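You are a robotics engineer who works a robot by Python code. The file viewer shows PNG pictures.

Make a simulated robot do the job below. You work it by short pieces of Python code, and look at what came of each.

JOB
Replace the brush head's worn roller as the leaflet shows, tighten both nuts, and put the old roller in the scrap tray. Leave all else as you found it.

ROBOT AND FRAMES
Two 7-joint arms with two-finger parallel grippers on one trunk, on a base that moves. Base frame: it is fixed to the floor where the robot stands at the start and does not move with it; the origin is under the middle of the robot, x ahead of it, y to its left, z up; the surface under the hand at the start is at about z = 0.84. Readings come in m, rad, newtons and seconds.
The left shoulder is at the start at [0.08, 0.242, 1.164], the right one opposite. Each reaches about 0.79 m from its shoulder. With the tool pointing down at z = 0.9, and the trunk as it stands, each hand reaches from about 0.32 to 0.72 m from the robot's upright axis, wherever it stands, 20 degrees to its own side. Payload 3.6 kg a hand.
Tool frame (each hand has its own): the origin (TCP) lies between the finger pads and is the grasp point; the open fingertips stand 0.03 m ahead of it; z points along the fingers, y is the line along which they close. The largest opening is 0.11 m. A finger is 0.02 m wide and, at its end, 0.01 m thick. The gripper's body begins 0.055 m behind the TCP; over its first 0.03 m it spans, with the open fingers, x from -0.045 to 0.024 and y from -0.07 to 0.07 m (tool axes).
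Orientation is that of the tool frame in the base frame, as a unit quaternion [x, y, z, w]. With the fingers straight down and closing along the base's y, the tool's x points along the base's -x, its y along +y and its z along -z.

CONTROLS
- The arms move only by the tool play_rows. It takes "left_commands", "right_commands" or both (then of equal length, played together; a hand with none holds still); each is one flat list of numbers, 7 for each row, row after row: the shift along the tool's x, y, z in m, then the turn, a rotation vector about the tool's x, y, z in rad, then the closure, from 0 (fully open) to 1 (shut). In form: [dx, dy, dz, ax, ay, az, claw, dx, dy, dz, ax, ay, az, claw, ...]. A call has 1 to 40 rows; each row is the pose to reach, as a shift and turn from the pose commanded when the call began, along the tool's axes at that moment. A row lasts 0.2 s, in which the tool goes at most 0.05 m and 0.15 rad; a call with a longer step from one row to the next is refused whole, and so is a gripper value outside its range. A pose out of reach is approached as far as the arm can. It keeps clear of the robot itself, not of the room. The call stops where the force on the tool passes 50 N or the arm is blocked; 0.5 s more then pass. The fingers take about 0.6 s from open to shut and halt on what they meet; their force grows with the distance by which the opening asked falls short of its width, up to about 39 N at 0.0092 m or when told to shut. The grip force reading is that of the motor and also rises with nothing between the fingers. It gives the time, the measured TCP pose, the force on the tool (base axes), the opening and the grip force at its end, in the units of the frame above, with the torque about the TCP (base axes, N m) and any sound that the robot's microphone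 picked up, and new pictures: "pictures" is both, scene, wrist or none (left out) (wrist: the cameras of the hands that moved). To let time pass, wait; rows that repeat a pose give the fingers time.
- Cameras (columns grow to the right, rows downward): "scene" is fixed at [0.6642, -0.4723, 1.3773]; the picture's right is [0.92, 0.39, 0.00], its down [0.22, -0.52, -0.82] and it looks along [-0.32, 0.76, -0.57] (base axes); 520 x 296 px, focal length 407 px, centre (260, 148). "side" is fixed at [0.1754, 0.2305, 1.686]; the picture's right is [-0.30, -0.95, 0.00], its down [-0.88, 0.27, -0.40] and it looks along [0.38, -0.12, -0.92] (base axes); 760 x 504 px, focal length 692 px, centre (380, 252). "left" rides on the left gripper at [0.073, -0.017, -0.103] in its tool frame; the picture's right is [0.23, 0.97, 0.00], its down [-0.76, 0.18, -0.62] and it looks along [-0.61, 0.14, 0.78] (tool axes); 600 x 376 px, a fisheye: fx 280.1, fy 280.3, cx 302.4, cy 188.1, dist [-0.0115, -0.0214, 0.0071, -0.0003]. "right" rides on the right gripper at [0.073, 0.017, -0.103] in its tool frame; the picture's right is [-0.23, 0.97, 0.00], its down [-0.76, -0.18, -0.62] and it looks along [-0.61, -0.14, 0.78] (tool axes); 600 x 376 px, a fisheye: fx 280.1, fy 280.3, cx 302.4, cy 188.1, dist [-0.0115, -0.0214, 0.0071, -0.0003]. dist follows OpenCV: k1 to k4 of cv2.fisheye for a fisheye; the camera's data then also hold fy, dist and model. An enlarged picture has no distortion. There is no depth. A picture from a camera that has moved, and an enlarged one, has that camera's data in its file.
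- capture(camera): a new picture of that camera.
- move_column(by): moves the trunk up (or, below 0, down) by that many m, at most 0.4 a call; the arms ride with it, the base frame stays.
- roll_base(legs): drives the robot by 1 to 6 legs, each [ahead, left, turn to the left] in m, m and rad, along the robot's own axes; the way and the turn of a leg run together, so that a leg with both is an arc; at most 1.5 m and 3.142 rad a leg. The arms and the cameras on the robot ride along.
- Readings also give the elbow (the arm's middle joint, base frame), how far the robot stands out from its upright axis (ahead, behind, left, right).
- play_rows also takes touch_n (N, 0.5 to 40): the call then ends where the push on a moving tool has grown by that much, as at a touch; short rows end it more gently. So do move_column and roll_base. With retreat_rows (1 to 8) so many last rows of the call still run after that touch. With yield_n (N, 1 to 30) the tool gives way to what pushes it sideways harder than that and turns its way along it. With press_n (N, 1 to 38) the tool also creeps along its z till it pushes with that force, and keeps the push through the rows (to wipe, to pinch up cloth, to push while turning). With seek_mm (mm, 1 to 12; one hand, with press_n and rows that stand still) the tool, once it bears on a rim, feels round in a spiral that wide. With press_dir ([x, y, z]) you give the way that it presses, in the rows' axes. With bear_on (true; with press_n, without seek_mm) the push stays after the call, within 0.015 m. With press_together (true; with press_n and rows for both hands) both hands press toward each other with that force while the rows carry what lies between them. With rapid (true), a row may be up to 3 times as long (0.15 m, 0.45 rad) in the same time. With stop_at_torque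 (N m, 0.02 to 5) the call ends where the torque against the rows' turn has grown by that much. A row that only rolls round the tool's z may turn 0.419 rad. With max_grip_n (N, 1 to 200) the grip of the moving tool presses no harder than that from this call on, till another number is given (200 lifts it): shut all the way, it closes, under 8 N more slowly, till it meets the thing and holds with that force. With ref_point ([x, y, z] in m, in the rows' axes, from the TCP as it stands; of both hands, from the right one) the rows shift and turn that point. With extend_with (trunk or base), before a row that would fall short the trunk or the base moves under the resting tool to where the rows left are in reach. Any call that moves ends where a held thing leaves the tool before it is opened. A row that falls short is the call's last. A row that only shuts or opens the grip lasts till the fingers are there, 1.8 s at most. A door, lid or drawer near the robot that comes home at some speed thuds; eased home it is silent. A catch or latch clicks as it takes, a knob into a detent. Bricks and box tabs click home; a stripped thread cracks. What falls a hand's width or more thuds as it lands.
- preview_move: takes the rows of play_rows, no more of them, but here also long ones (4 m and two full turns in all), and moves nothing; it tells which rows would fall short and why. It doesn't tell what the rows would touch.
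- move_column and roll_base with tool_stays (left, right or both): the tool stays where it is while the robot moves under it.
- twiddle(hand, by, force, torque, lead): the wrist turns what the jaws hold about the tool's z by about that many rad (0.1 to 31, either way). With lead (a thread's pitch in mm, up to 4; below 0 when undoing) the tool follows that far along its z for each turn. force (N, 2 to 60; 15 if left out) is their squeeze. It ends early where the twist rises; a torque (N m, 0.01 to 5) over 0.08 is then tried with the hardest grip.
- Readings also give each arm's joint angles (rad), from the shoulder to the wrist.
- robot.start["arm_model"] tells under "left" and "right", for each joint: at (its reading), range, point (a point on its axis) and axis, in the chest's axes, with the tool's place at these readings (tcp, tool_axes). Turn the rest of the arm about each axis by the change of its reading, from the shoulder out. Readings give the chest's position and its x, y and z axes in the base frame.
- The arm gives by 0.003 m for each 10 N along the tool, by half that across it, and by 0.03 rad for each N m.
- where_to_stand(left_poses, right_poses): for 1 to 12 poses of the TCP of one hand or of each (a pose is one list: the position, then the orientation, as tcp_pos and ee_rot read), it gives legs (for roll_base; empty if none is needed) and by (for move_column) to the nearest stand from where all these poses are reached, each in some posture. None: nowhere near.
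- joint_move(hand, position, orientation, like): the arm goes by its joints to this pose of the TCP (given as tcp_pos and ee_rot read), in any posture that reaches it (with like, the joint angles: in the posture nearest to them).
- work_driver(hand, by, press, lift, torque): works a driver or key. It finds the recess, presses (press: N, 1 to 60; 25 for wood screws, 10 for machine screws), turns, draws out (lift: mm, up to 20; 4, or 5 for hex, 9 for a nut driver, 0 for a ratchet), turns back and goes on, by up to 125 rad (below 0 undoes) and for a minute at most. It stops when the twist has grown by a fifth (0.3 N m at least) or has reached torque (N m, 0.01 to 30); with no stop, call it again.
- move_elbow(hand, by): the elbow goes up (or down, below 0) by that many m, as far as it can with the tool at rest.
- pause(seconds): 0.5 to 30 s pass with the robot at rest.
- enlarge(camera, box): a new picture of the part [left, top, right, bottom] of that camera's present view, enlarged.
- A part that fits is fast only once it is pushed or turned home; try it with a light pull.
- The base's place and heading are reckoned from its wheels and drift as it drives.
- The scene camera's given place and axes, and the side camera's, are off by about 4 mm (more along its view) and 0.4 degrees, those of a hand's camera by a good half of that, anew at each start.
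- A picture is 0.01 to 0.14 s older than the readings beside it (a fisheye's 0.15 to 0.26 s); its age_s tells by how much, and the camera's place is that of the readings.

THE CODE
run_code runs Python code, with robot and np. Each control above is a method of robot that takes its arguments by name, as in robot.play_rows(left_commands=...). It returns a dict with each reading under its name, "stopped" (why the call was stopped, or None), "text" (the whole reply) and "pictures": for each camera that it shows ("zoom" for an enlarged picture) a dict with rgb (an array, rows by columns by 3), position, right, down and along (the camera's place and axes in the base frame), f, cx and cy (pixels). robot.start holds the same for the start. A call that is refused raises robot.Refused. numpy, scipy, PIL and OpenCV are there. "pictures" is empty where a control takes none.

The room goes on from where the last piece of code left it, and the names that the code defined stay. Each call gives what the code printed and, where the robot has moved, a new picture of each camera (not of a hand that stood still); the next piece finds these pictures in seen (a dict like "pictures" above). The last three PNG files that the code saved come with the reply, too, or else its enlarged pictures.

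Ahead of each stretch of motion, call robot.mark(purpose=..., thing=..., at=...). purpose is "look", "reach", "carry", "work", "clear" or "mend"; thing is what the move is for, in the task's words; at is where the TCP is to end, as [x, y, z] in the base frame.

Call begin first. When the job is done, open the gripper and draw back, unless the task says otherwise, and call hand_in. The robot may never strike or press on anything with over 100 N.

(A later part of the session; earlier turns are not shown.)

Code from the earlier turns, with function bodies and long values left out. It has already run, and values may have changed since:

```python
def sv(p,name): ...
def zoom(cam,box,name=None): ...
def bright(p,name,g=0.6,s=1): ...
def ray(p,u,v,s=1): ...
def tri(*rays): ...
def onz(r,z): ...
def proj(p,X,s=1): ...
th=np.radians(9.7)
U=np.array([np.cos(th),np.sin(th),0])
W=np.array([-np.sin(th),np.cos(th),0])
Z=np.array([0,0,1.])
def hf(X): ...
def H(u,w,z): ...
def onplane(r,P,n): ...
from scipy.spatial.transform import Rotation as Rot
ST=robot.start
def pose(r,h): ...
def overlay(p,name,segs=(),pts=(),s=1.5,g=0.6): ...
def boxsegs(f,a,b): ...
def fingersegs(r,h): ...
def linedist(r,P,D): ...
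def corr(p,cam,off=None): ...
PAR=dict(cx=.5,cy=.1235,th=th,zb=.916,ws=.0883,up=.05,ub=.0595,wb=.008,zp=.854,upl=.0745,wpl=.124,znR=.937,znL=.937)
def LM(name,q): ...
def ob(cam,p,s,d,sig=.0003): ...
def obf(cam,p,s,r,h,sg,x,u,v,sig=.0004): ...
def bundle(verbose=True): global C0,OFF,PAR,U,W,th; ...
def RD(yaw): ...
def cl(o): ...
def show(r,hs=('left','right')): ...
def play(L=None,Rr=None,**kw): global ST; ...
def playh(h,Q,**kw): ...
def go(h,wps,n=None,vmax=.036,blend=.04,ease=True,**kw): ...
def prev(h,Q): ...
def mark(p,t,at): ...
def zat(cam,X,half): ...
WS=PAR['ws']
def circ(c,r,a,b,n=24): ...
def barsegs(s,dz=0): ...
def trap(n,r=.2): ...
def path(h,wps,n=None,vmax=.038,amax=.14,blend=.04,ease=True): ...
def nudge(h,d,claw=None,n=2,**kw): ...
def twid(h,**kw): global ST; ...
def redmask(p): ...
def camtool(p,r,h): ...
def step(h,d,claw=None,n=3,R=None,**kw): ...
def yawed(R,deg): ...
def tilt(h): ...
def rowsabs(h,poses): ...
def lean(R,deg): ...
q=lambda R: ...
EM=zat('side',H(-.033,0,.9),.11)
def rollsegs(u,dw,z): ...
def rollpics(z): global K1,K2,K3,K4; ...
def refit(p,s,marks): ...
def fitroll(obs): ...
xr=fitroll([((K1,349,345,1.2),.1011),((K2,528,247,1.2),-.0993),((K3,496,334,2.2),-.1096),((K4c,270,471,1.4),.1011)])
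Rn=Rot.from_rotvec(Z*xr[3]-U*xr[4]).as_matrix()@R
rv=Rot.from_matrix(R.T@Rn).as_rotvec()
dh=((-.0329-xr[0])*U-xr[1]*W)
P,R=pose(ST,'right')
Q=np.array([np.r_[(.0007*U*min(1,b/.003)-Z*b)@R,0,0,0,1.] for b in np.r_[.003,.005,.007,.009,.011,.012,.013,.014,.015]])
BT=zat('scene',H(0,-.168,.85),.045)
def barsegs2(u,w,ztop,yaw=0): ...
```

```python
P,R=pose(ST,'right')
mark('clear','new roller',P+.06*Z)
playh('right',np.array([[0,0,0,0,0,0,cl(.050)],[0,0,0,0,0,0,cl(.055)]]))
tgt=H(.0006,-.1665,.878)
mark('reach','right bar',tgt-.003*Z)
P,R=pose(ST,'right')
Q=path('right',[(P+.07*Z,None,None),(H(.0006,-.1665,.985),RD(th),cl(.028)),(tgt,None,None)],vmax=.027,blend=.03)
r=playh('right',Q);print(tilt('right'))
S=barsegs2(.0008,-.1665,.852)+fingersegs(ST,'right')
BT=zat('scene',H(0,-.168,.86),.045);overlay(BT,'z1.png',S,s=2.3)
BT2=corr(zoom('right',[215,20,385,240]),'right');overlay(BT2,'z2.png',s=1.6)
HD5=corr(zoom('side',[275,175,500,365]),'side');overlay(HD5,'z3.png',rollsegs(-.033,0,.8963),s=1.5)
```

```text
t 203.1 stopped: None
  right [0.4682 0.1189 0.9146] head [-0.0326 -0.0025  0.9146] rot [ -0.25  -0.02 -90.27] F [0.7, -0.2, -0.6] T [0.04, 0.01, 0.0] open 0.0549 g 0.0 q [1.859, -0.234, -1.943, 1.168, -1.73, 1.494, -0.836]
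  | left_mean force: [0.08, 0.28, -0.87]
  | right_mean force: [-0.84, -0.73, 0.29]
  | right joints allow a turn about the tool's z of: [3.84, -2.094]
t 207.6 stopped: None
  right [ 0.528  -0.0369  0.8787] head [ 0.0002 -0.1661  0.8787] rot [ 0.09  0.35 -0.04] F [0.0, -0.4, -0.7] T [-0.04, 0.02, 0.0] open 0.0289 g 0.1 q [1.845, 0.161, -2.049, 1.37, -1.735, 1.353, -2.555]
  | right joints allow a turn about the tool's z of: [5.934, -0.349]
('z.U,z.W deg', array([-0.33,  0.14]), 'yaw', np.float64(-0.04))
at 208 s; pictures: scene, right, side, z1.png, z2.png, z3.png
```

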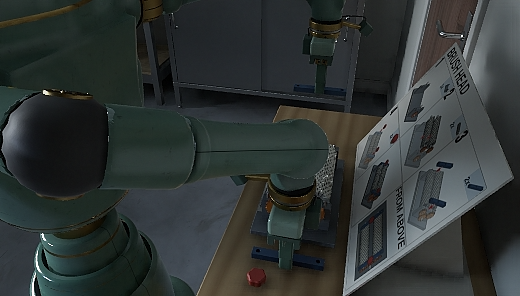

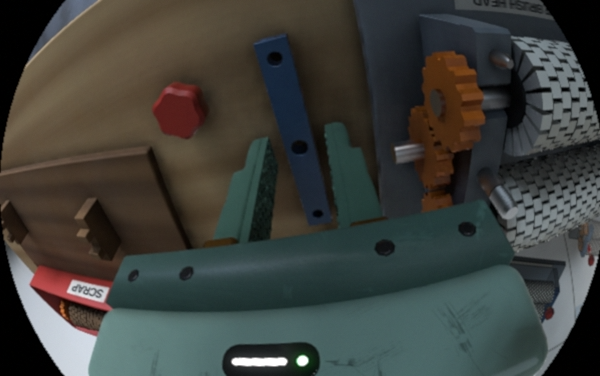

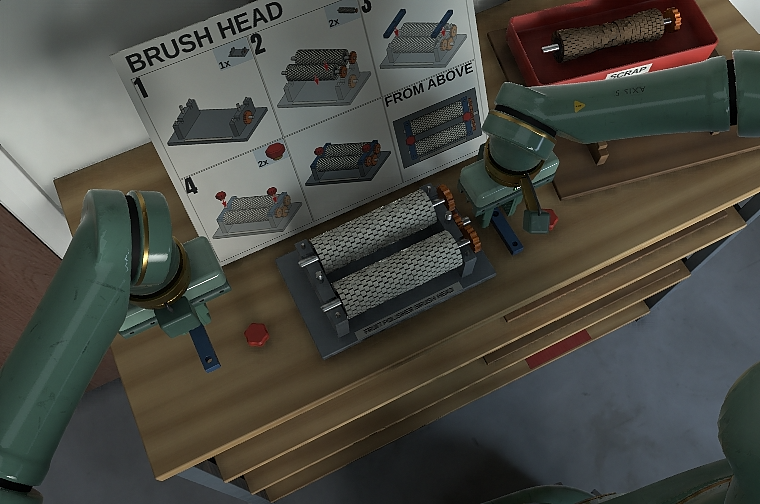

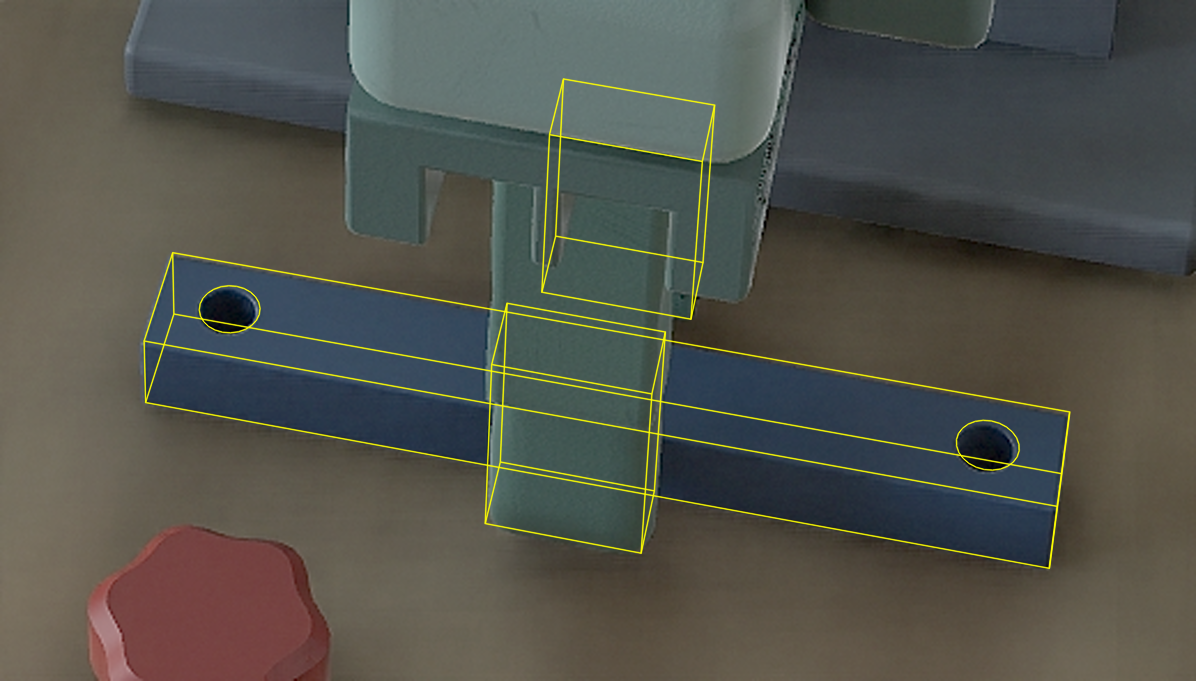

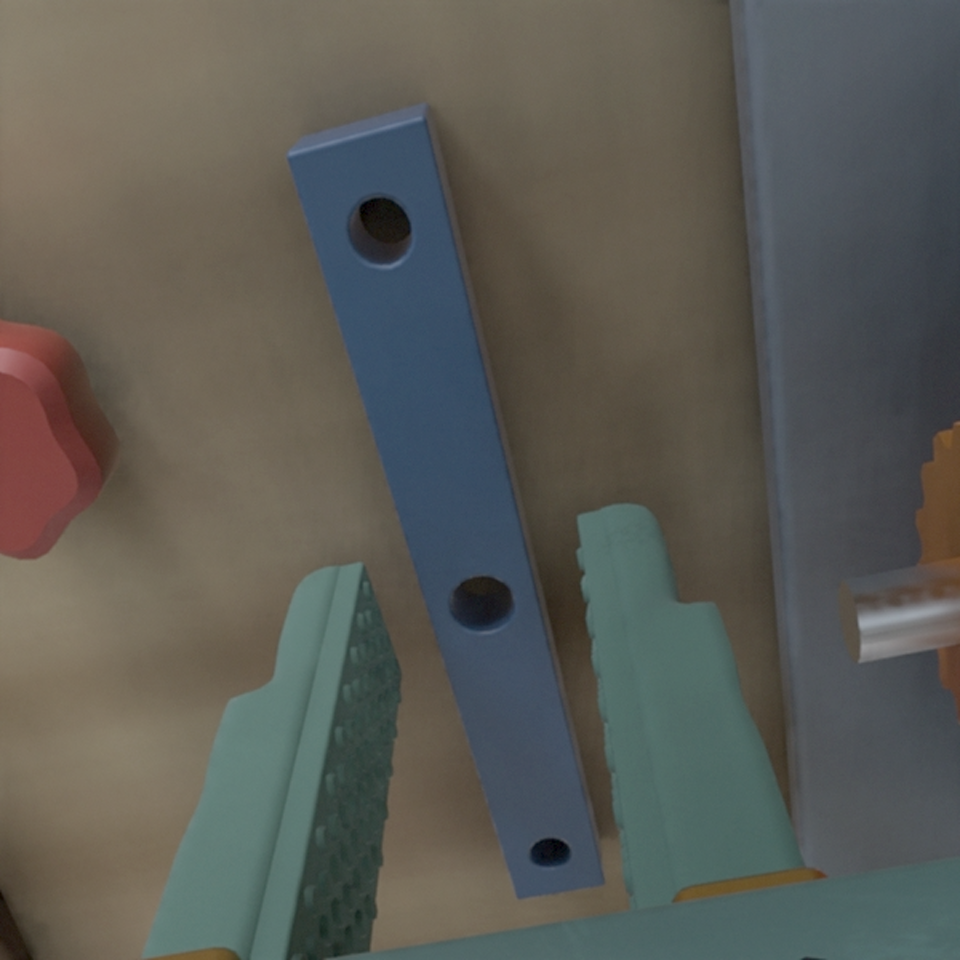

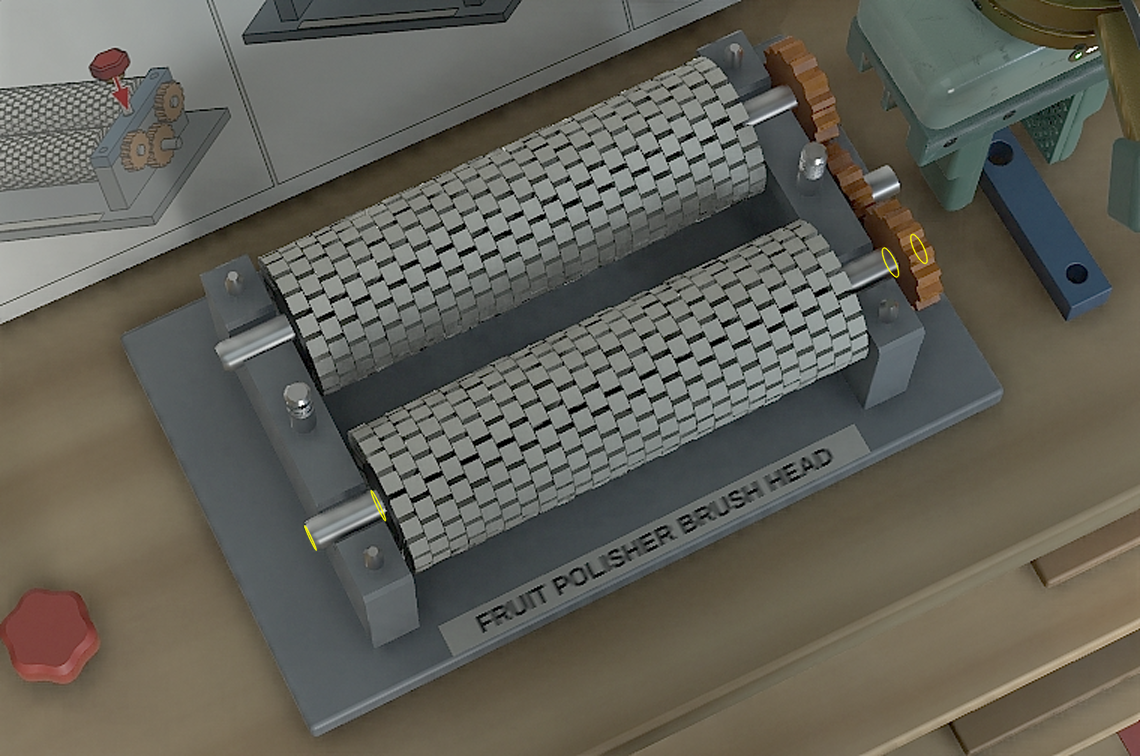

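```python
r=playh('right',np.array([[0,0,.003,0,0,0,cl(.024)],[0,0,.0037,0,0,0,cl(.018)],[0,0,.0037,0,0,0,1.]]),max_grip_n=30)
P,R=pose(ST,'right')
mark('carry','right bar',H(0,-WS,.936))
d=-.0008*U+(-WS+.1665)*W
r=go('right',[(P+.11*Z,None,None),(P+d+.115*Z,None,None),(P+d+.0905*Z,None,None)],vmax=.026,blend=.025);print(tilt('right'))
def barpics(s,zt):
    global M1,M2
    S=barsegs2(0,s*WS,zt)
    M1=zat('scene',H(0,s*WS,zt-.012),.042);overlay(M1,'z1.png',S,s=2.4)
    M2=zat('side',H(-.028,s*WS,zt-.005),.035);overlay(M2,'z2.png',S,s=1.4)
    print('scene',[proj(M1,H(k*PAR['up'],s*WS,zt),2.4) for k in(-1,1)],'side',[proj(M2,H(k*PAR['up'],s*WS,zt),1.4) for k in(-1,0)])
barpics(-1,.9425)
```

```text
t 208.9 stopped: None
  right [ 0.5283 -0.0383  0.8743] head [ 0.0002 -0.1676  0.8743] rot [ 0.09  0.35 -0.04] F [-1.0, -0.4, 0.6] T [0.01, -0.01, 0.02] open 0.0151 g 27.0 q [1.838, 0.161, -2.053, 1.365, -1.737, 1.349, -2.559]
  | right joints allow a turn about the tool's z of: [5.934, -0.349]
t 211.7 stopped: None
  right [0.5132 0.0401 0.9662] head [-0.0015 -0.0877  0.9662] rot [0.1  0.12 0.07] F [0.3, -0.5, -0.4] T [0.02, 0.01, 0.04] open 0.0151 g 27.0 q [1.988, -0.017, -1.96, 1.281, -1.649, 1.524, -2.562]
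  | right joints allow a turn about the tool's z of: [5.585, -0.349]
('z.U,z.W deg', array([-0.1 ,  0.12]), 'yaw', np.float64(0.07))
scene [array([207.6449, 213.6826]), array([1067.9976,  337.4328])] side [array([648.0987, 515.3929]), array([395.9823, 105.5233])]
at 212 s; pictures: scene, right, side, z1.png, z2.png
```

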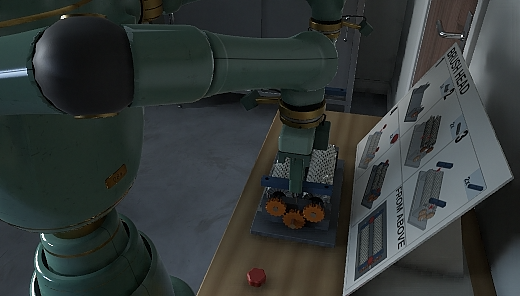

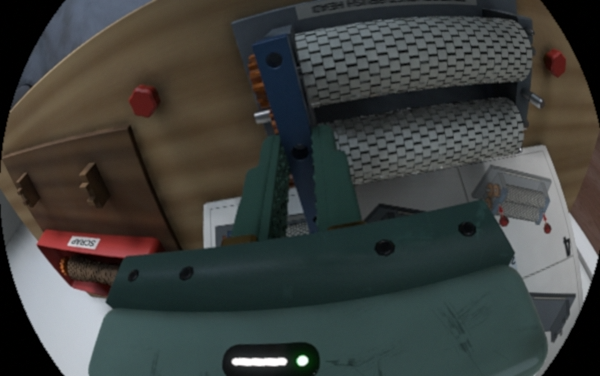

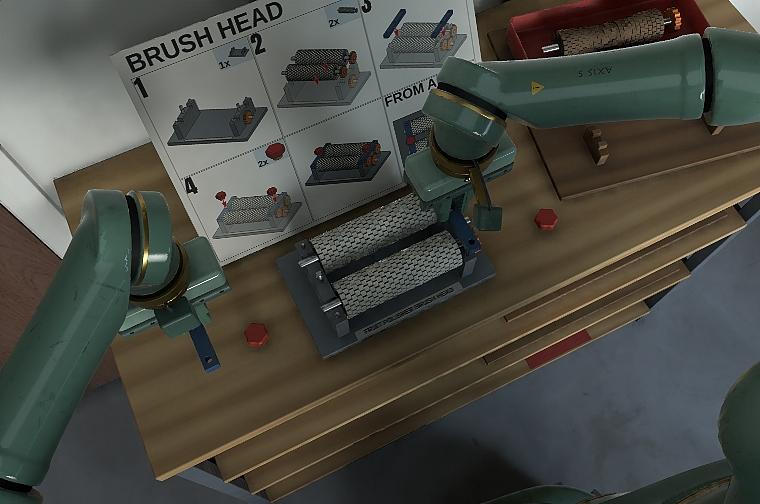

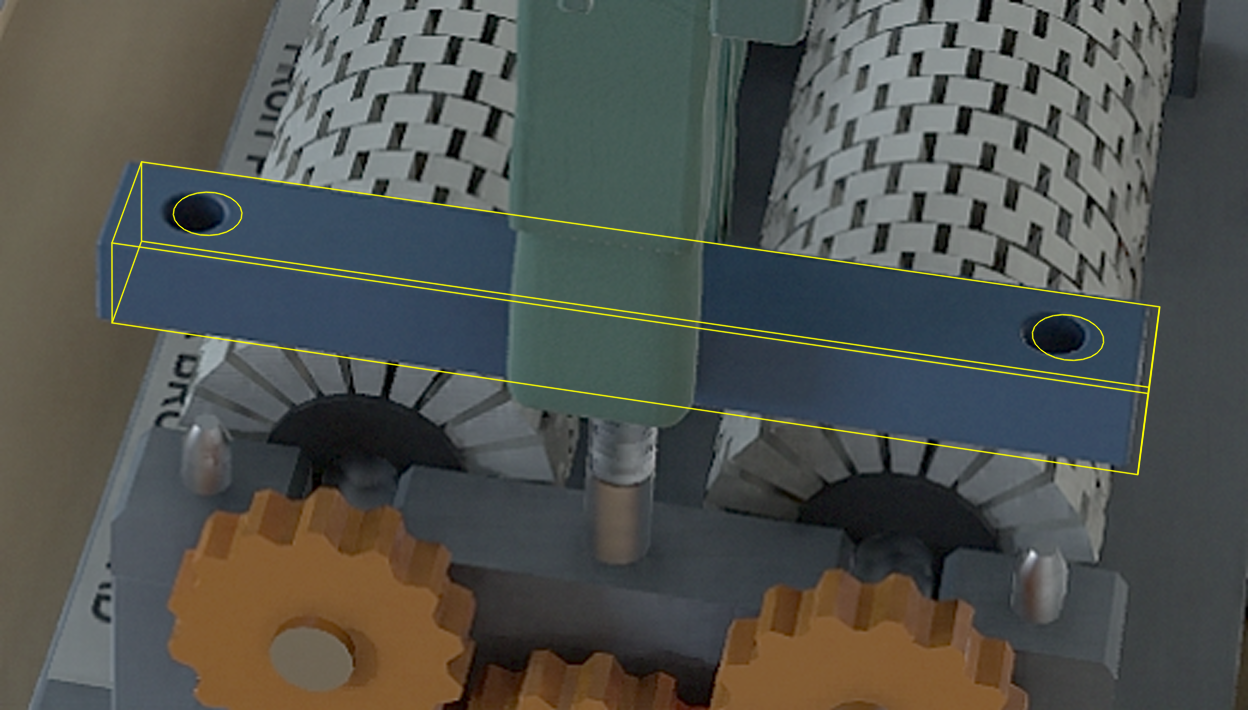

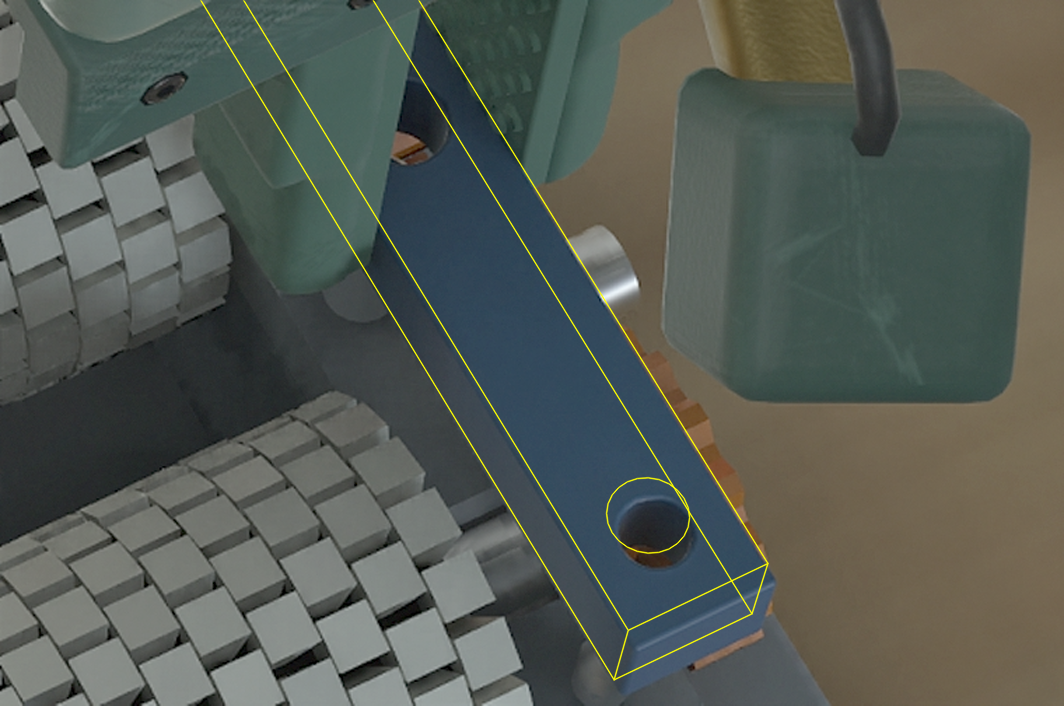

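```python
P,R=pose(ST,'right')
Q=np.array([np.r_[(.0014*U*min(1,b/.001)-Z*b)@R,0,0,0,1.] for b in np.r_[.001,.003,.005,.008,.012,.016,.019,.022,.025,.027,.029,.030,.031,.032]])
r=playh('right',Q,touch_n=6);print(tilt('right'))
barpics(-1,.9132)
```

```text
t 215.0 stopped: stopped in row 14 (right hand): the force on the tool changed by as much as was asked; the commanded pose now lies on the row's line, as far along as the tool got
  right [0.5153 0.0405 0.9365] head [ 0.0007 -0.0877  0.9365] rot [0.1  0.12 0.07] F [0.2, 0.2, -0.9] T [0.02, -0.02, -0.02] open 0.0151 g 26.9 q [1.932, -0.028, -1.983, 1.26, -1.67, 1.477, -2.545]
  | right joints allow a turn about the tool's z of: [5.585, -0.349]
  | stopped in row 14 (right hand): the force on the tool changed by as much as was asked; the commanded pose now lies on the row's line, as far along as the tool got
('z.U,z.W deg', array([-0.1 ,  0.12]), 'yaw', np.float64(0.07))
scene [array([220.3533, 217.1771]), array([1059.7681,  343.2734])] side [array([646.2508, 512.1884]), array([398.4714, 105.6202])]
at 215 s; pictures: scene, right, side, z1.png, z2.png
```

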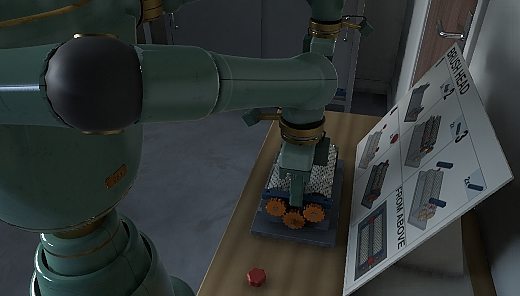

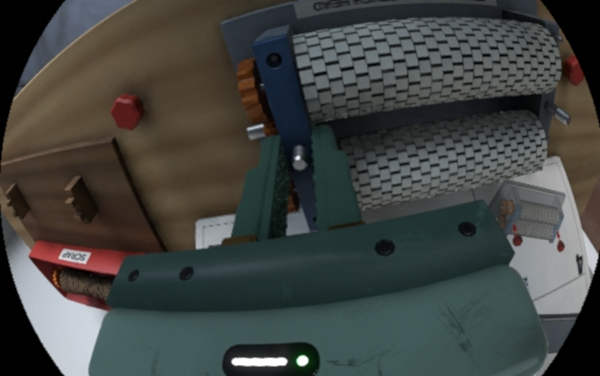

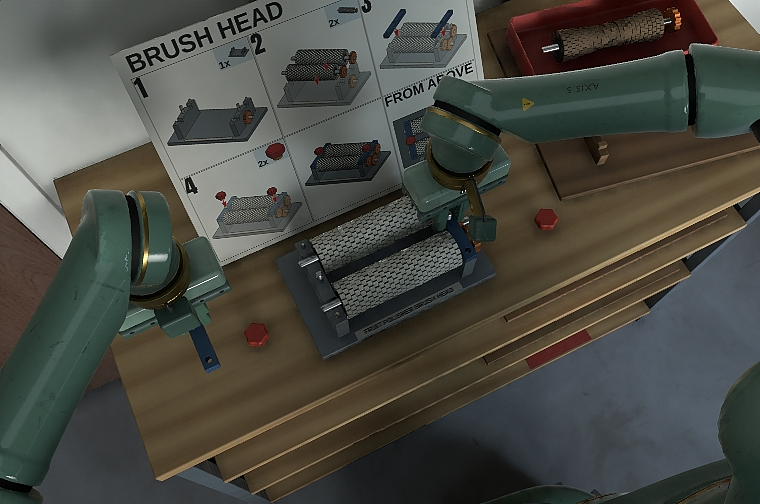

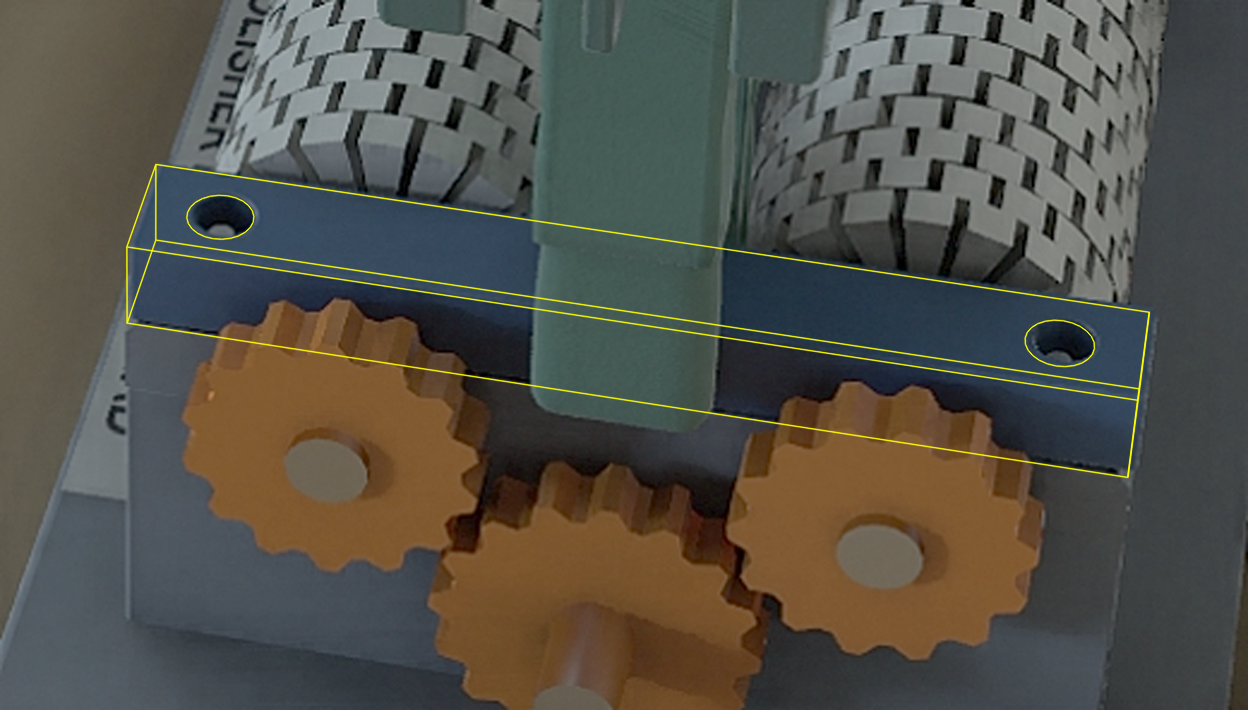

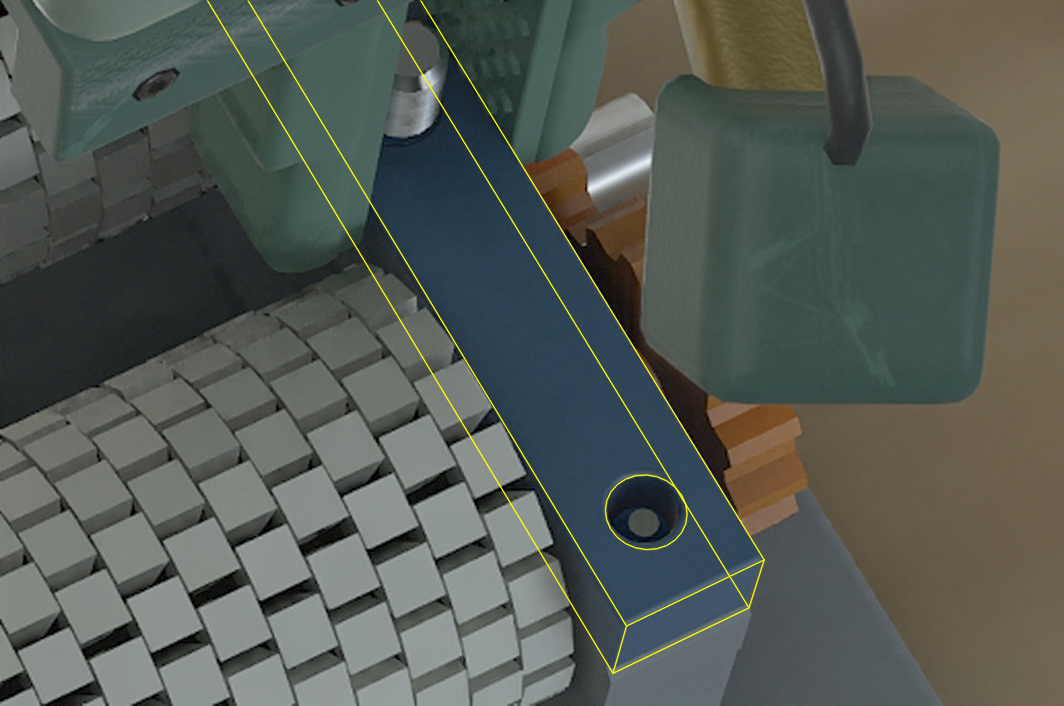

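```python
P,R=pose(ST,'right')
WAIT2=np.array([.46,-.06,1.0])
mark('clear','right bar',WAIT2)
playh('right',np.array([[0,0,0,0,0,0,cl(.020)],[0,0,0,0,0,0,cl(.028)]]))
go('right',[(P+.055*Z,None,None),(WAIT2,None,cl(.044))],vmax=.028,blend=.025)
P,R=pose(ST,'left')
mark('carry','left bar',H(0,WS,.936))
d=-.1498*W+.001*U
r=go('left',[(P+d,None,None),(P+d-.019*Z,None,None)],vmax=.028,blend=.02);print(tilt('left'))
barpics(1,.9425)
M3=corr(zoom('left',[215,0,385,220]),'left');overlay(M3,'z3.png',s=1.5)
```

```text
t 215.7 stopped: None
  right [0.5147 0.0399 0.9358] head [-0.     -0.0882  0.9358] rot [-0.01  0.11  0.07] F [-0.2, 0.1, 0.8] T [0.04, 0.0, 0.02] open 0.0275 g 0.0 q [1.932, -0.026, -1.983, 1.265, -1.67, 1.477, -2.543]
  | left_mean force: [0.17, 0.17, -0.77]
  | right_mean force: [-0.29, 0.19, -0.02]
  | right joints allow a turn about the tool's z of: [5.585, -0.349]
t 218.2 stopped: None
  right [ 0.4607 -0.0607  1.0001] head [-0.0702 -0.1783  1.0001] rot [0.11 0.01 0.07] F [0.7, -0.2, -0.6] T [-0.01, 0.0, -0.01] open 0.0436 g 0.1 q [2.135, 0.347, -1.96, 1.789, -1.681, 1.499, -2.431]
  | right joints allow a turn about the tool's z of: [5.934, -0.524]
t 220.4 stopped: None
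  left [0.4862 0.2136 0.9662] head [0.0011 0.0878 0.9662] rot [  -0.33   -0.39 -179.92] F [-0.5, 0.6, -0.6] T [-0.02, -0.01, -0.01] open 0.0153 g 24.3 q [1.646, 0.812, -1.466, 1.857, -2.272, 1.983, 0.557]
  | left joints allow a turn about the tool's z of: [3.665, -2.793]
('z.U,z.W deg', array([-0.25, -0.21]), 'yaw', np.float64(-179.92))
scene [array([210.5784, 222.3092]), array([1067.2751,  322.8115])] side [array([625.9629, 524.0767]), array([408.1479,  95.6606])]
at 220 s; pictures: scene, right, left, side, z1.png, z2.png, z3.png
```

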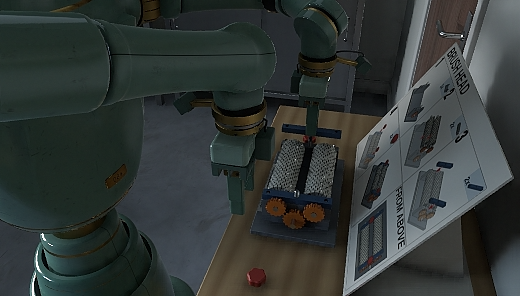

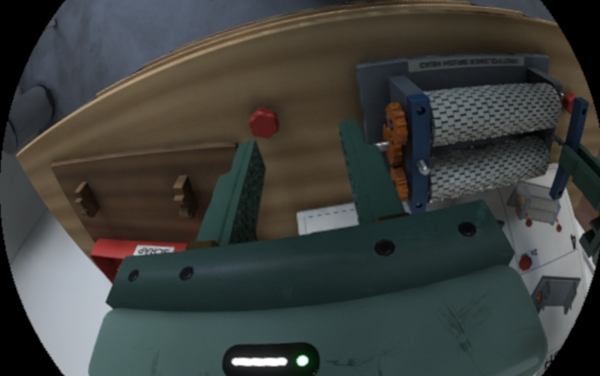

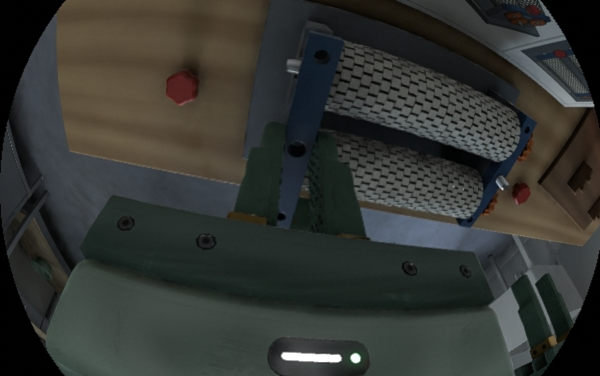

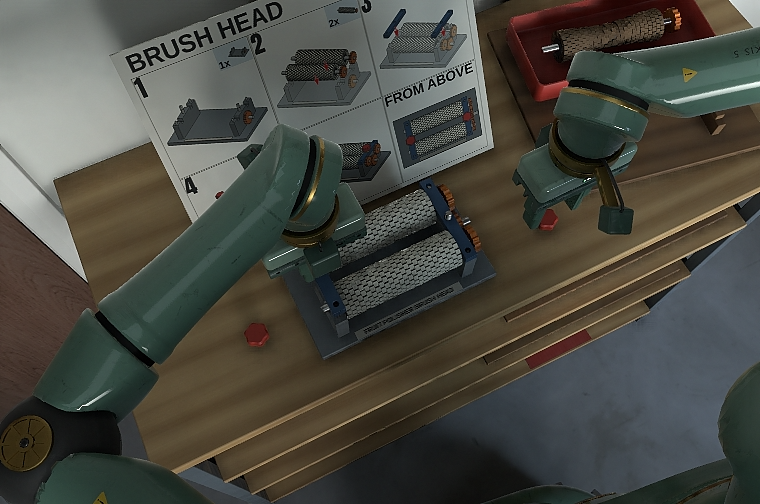

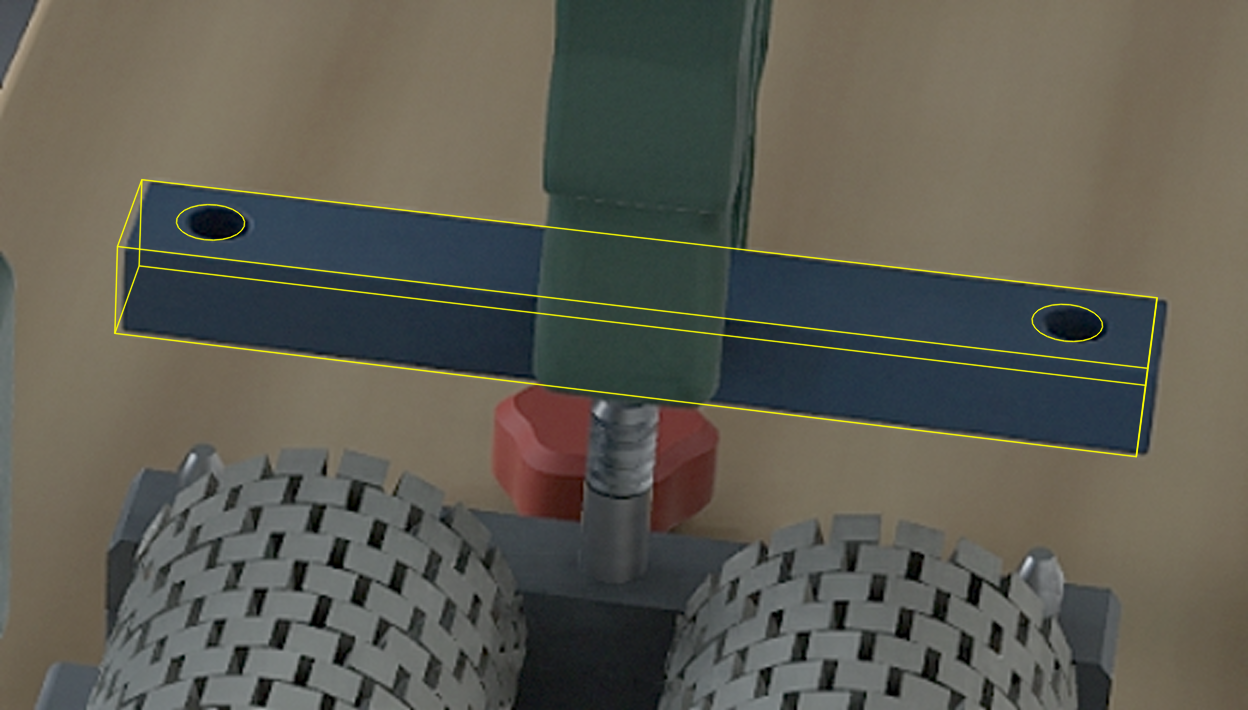

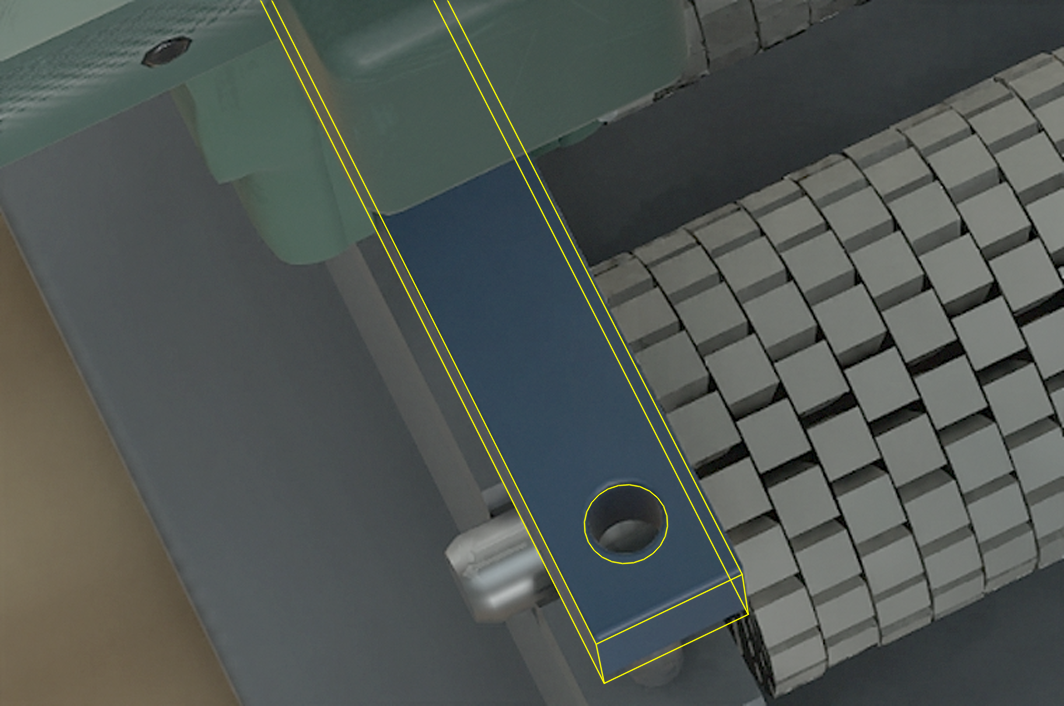

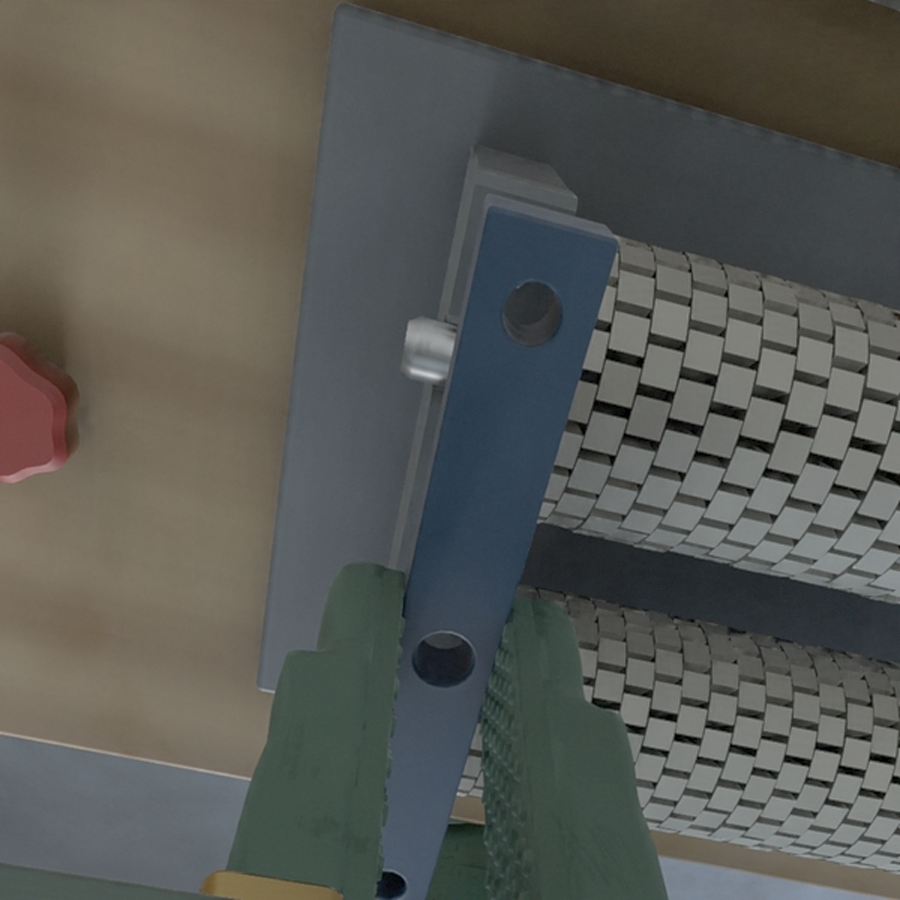

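```python
P,R=pose(ST,'left')
Q=np.array([np.r_[(-.0006*U*min(1,b/.001)-Z*b)@R,0,0,0,1.] for b in np.r_[.001,.003,.005,.008,.012,.016,.019,.022,.025,.027,.029,.030,.031,.032]])
r=playh('left',Q,touch_n=6);print(tilt('left'))
barpics(1,.9132)
NLp=zat('side',H(-.0105,.185,.855),.025);overlay(NLp,'z3.png',circ(H(-.0105,.185,.861),.0135,U,W),s=1.2)
```

```text
t 224.1 stopped: stopped in row 14 (left hand): the force on the tool changed by as much as was asked; the commanded pose now lies on the row's line, as far along as the tool got
  left [0.4856 0.2135 0.9367] head [0.0005 0.0878 0.9367] rot [  -0.33   -0.39 -179.92] F [-0.8, 0.4, 0.8] T [0.01, 0.03, 0.03] open 0.0153 g 24.3 q [1.581, 0.808, -1.477, 1.85, -2.299, 1.923, 0.585]
  | left joints allow a turn about the tool's z of: [3.665, -2.793]
  | stopped in row 14 (left hand): the force on the tool changed by as much as was asked; the commanded pose now lies on the row's line, as far along as the tool got
('z.U,z.W deg', array([-0.25, -0.21]), 'yaw', np.float64(-179.92))
scene [array([201.0146, 211.3136]), array([1061.2585,  317.2121])] side [array([622.3021, 524.1136]), array([407.5967, 100.4775])]
at 224 s; pictures: scene, left, side, z1.png, z2.png, z3.png
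```

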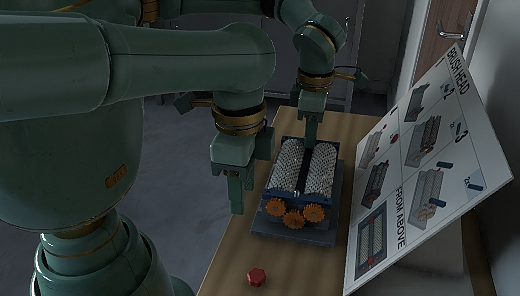

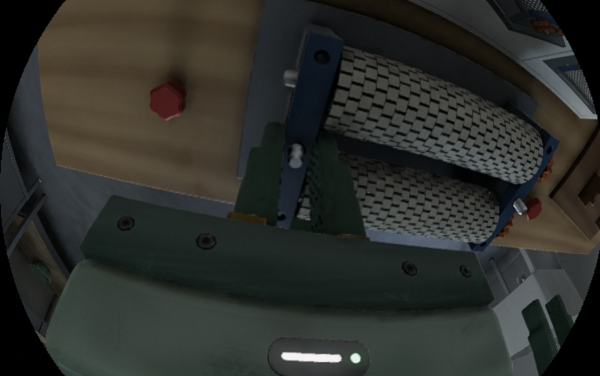

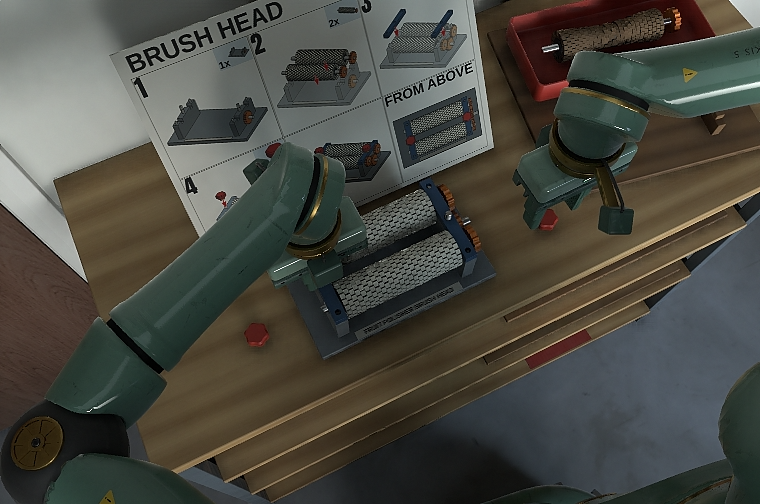

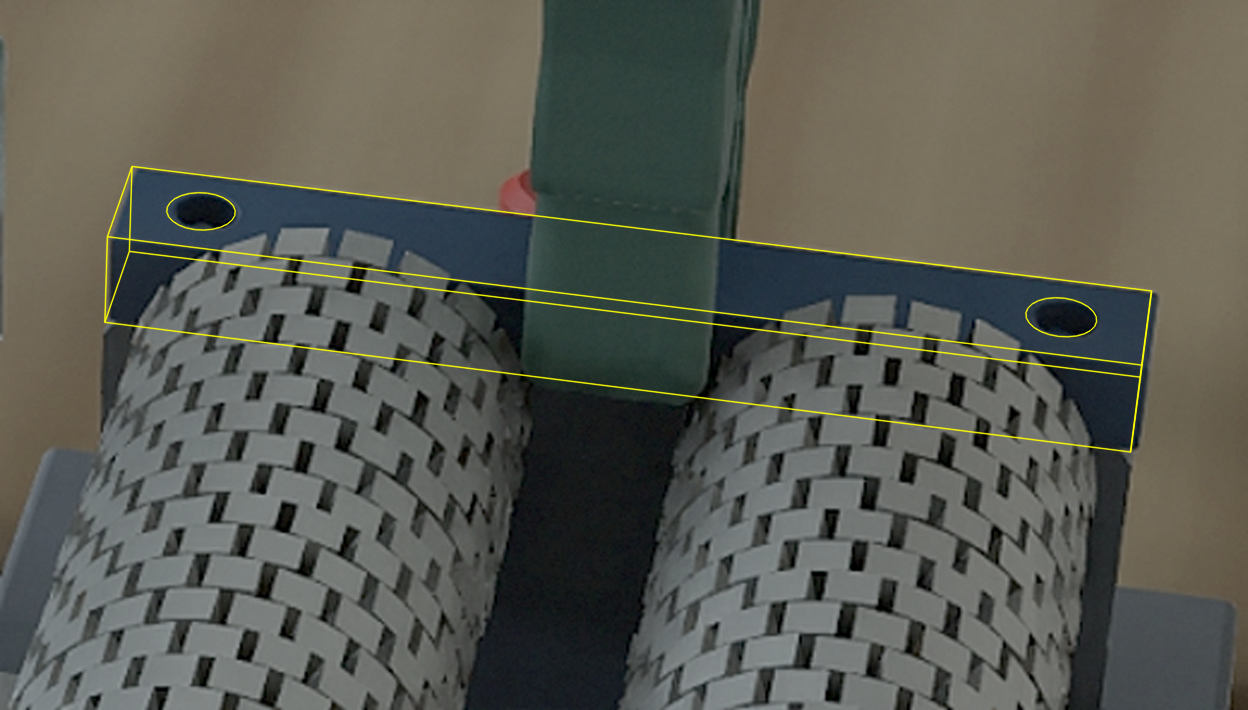

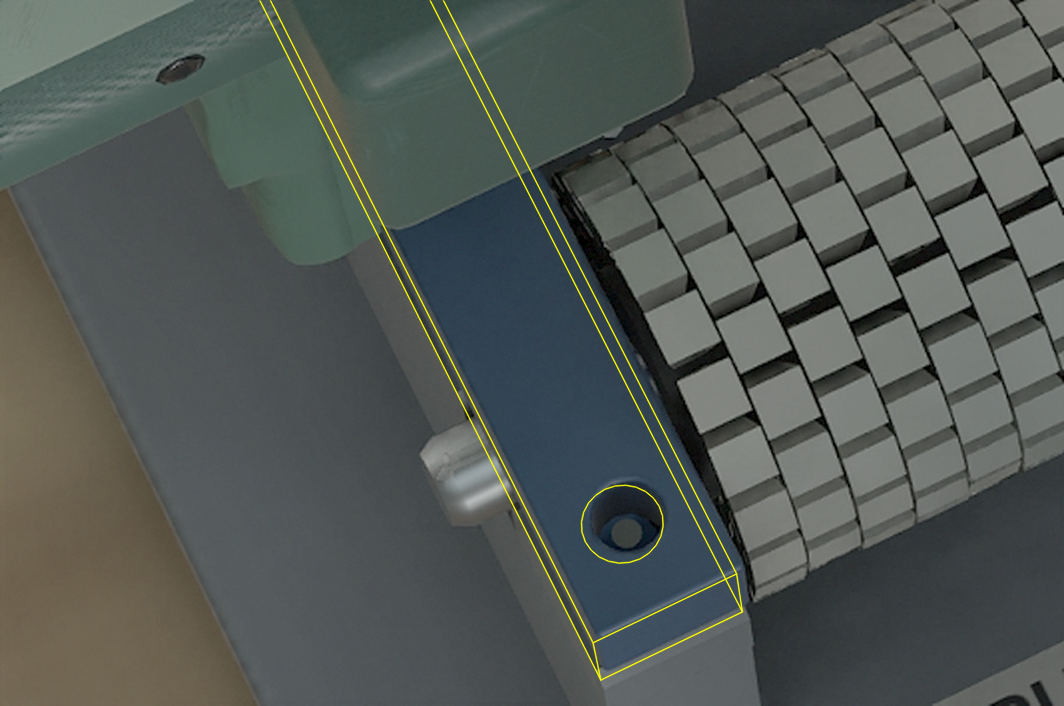

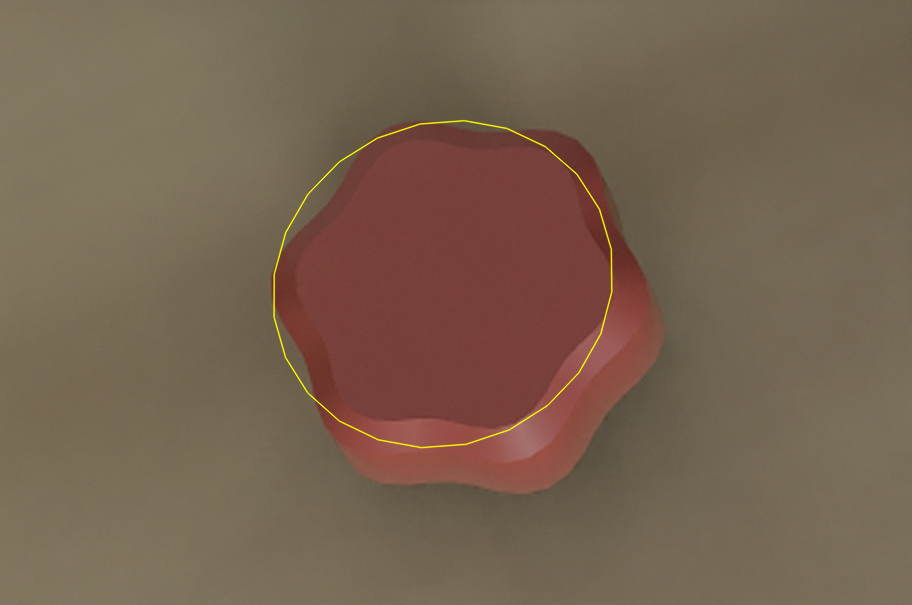

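```python
NLc=onz(ray(NLp,454,283,1.2),.861);print(hf(NLc))
P,R=pose(ST,'left')
mark('clear','left bar',P+.04*Z)
playh('left',np.array([[0,0,0,0,0,0,cl(.020)],[0,0,0,0,0,0,cl(.028)]]))
tgt=np.r_[NLc[:2],.8805]
mark('reach','left nut',tgt)
r=go('left',[(P+.045*Z,None,None),(tgt+.10*Z,RD(th+np.radians(225)),cl(.042)),(tgt+.04*Z,RD(th+np.radians(239)),None),(tgt,None,None)],vmax=.027,blend=.025);print(tilt('left'))
S=circ(NLc,.0135,U,W)+fingersegs(ST,'left')
X1=corr(zoom('left',[235,90,365,210]),'left');overlay(X1,'z1.png',s=1.3)
X2=zat('side',NLc,.035);overlay(X2,'z2.png',S,s=1.3)
X3=zat('side',H(0,WS,.913),.065);overlay(X3,'z3.png',barsegs(1),s=1.4)
```

```text
[-0.0109  0.1842  0.861 ]
t 225.1 stopped: None
  left [0.4849 0.2151 0.9364] head [0.0001 0.0895 0.9364] rot [  -0.33   -0.39 -179.92] F [-0.8, -0.7, 0.1] T [0.01, 0.0, -0.01] open 0.0279 g 0.0 q [1.58, 0.81, -1.477, 1.852, -2.299, 1.922, 0.585]
  | left_mean force: [-0.05, 0.06, -0.15]
  | right_mean force: [0.21, 0.15, 0.21]
  | left joints allow a turn about the tool's z of: [3.665, -2.793]
t 228.4 stopped: None
  left [0.4569 0.3061 0.8808] head [-0.0122  0.1839  0.8808] rot [   0.14    0.01 -121.19] F [0.1, 0.7, 0.3] T [0.0, -0.04, 0.02] open 0.0411 g 0.0 q [1.311, 1.061, -1.332, 1.922, -2.393, 1.831, 1.463]
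  | left joints allow a turn about the tool's z of: [4.712, -1.92]
('z.U,z.W deg', array([0.1 , 0.05]), 'yaw', np.float64(-121.19))
at 228 s; pictures: scene, left, side, z1.png, z2.png, z3.png
```

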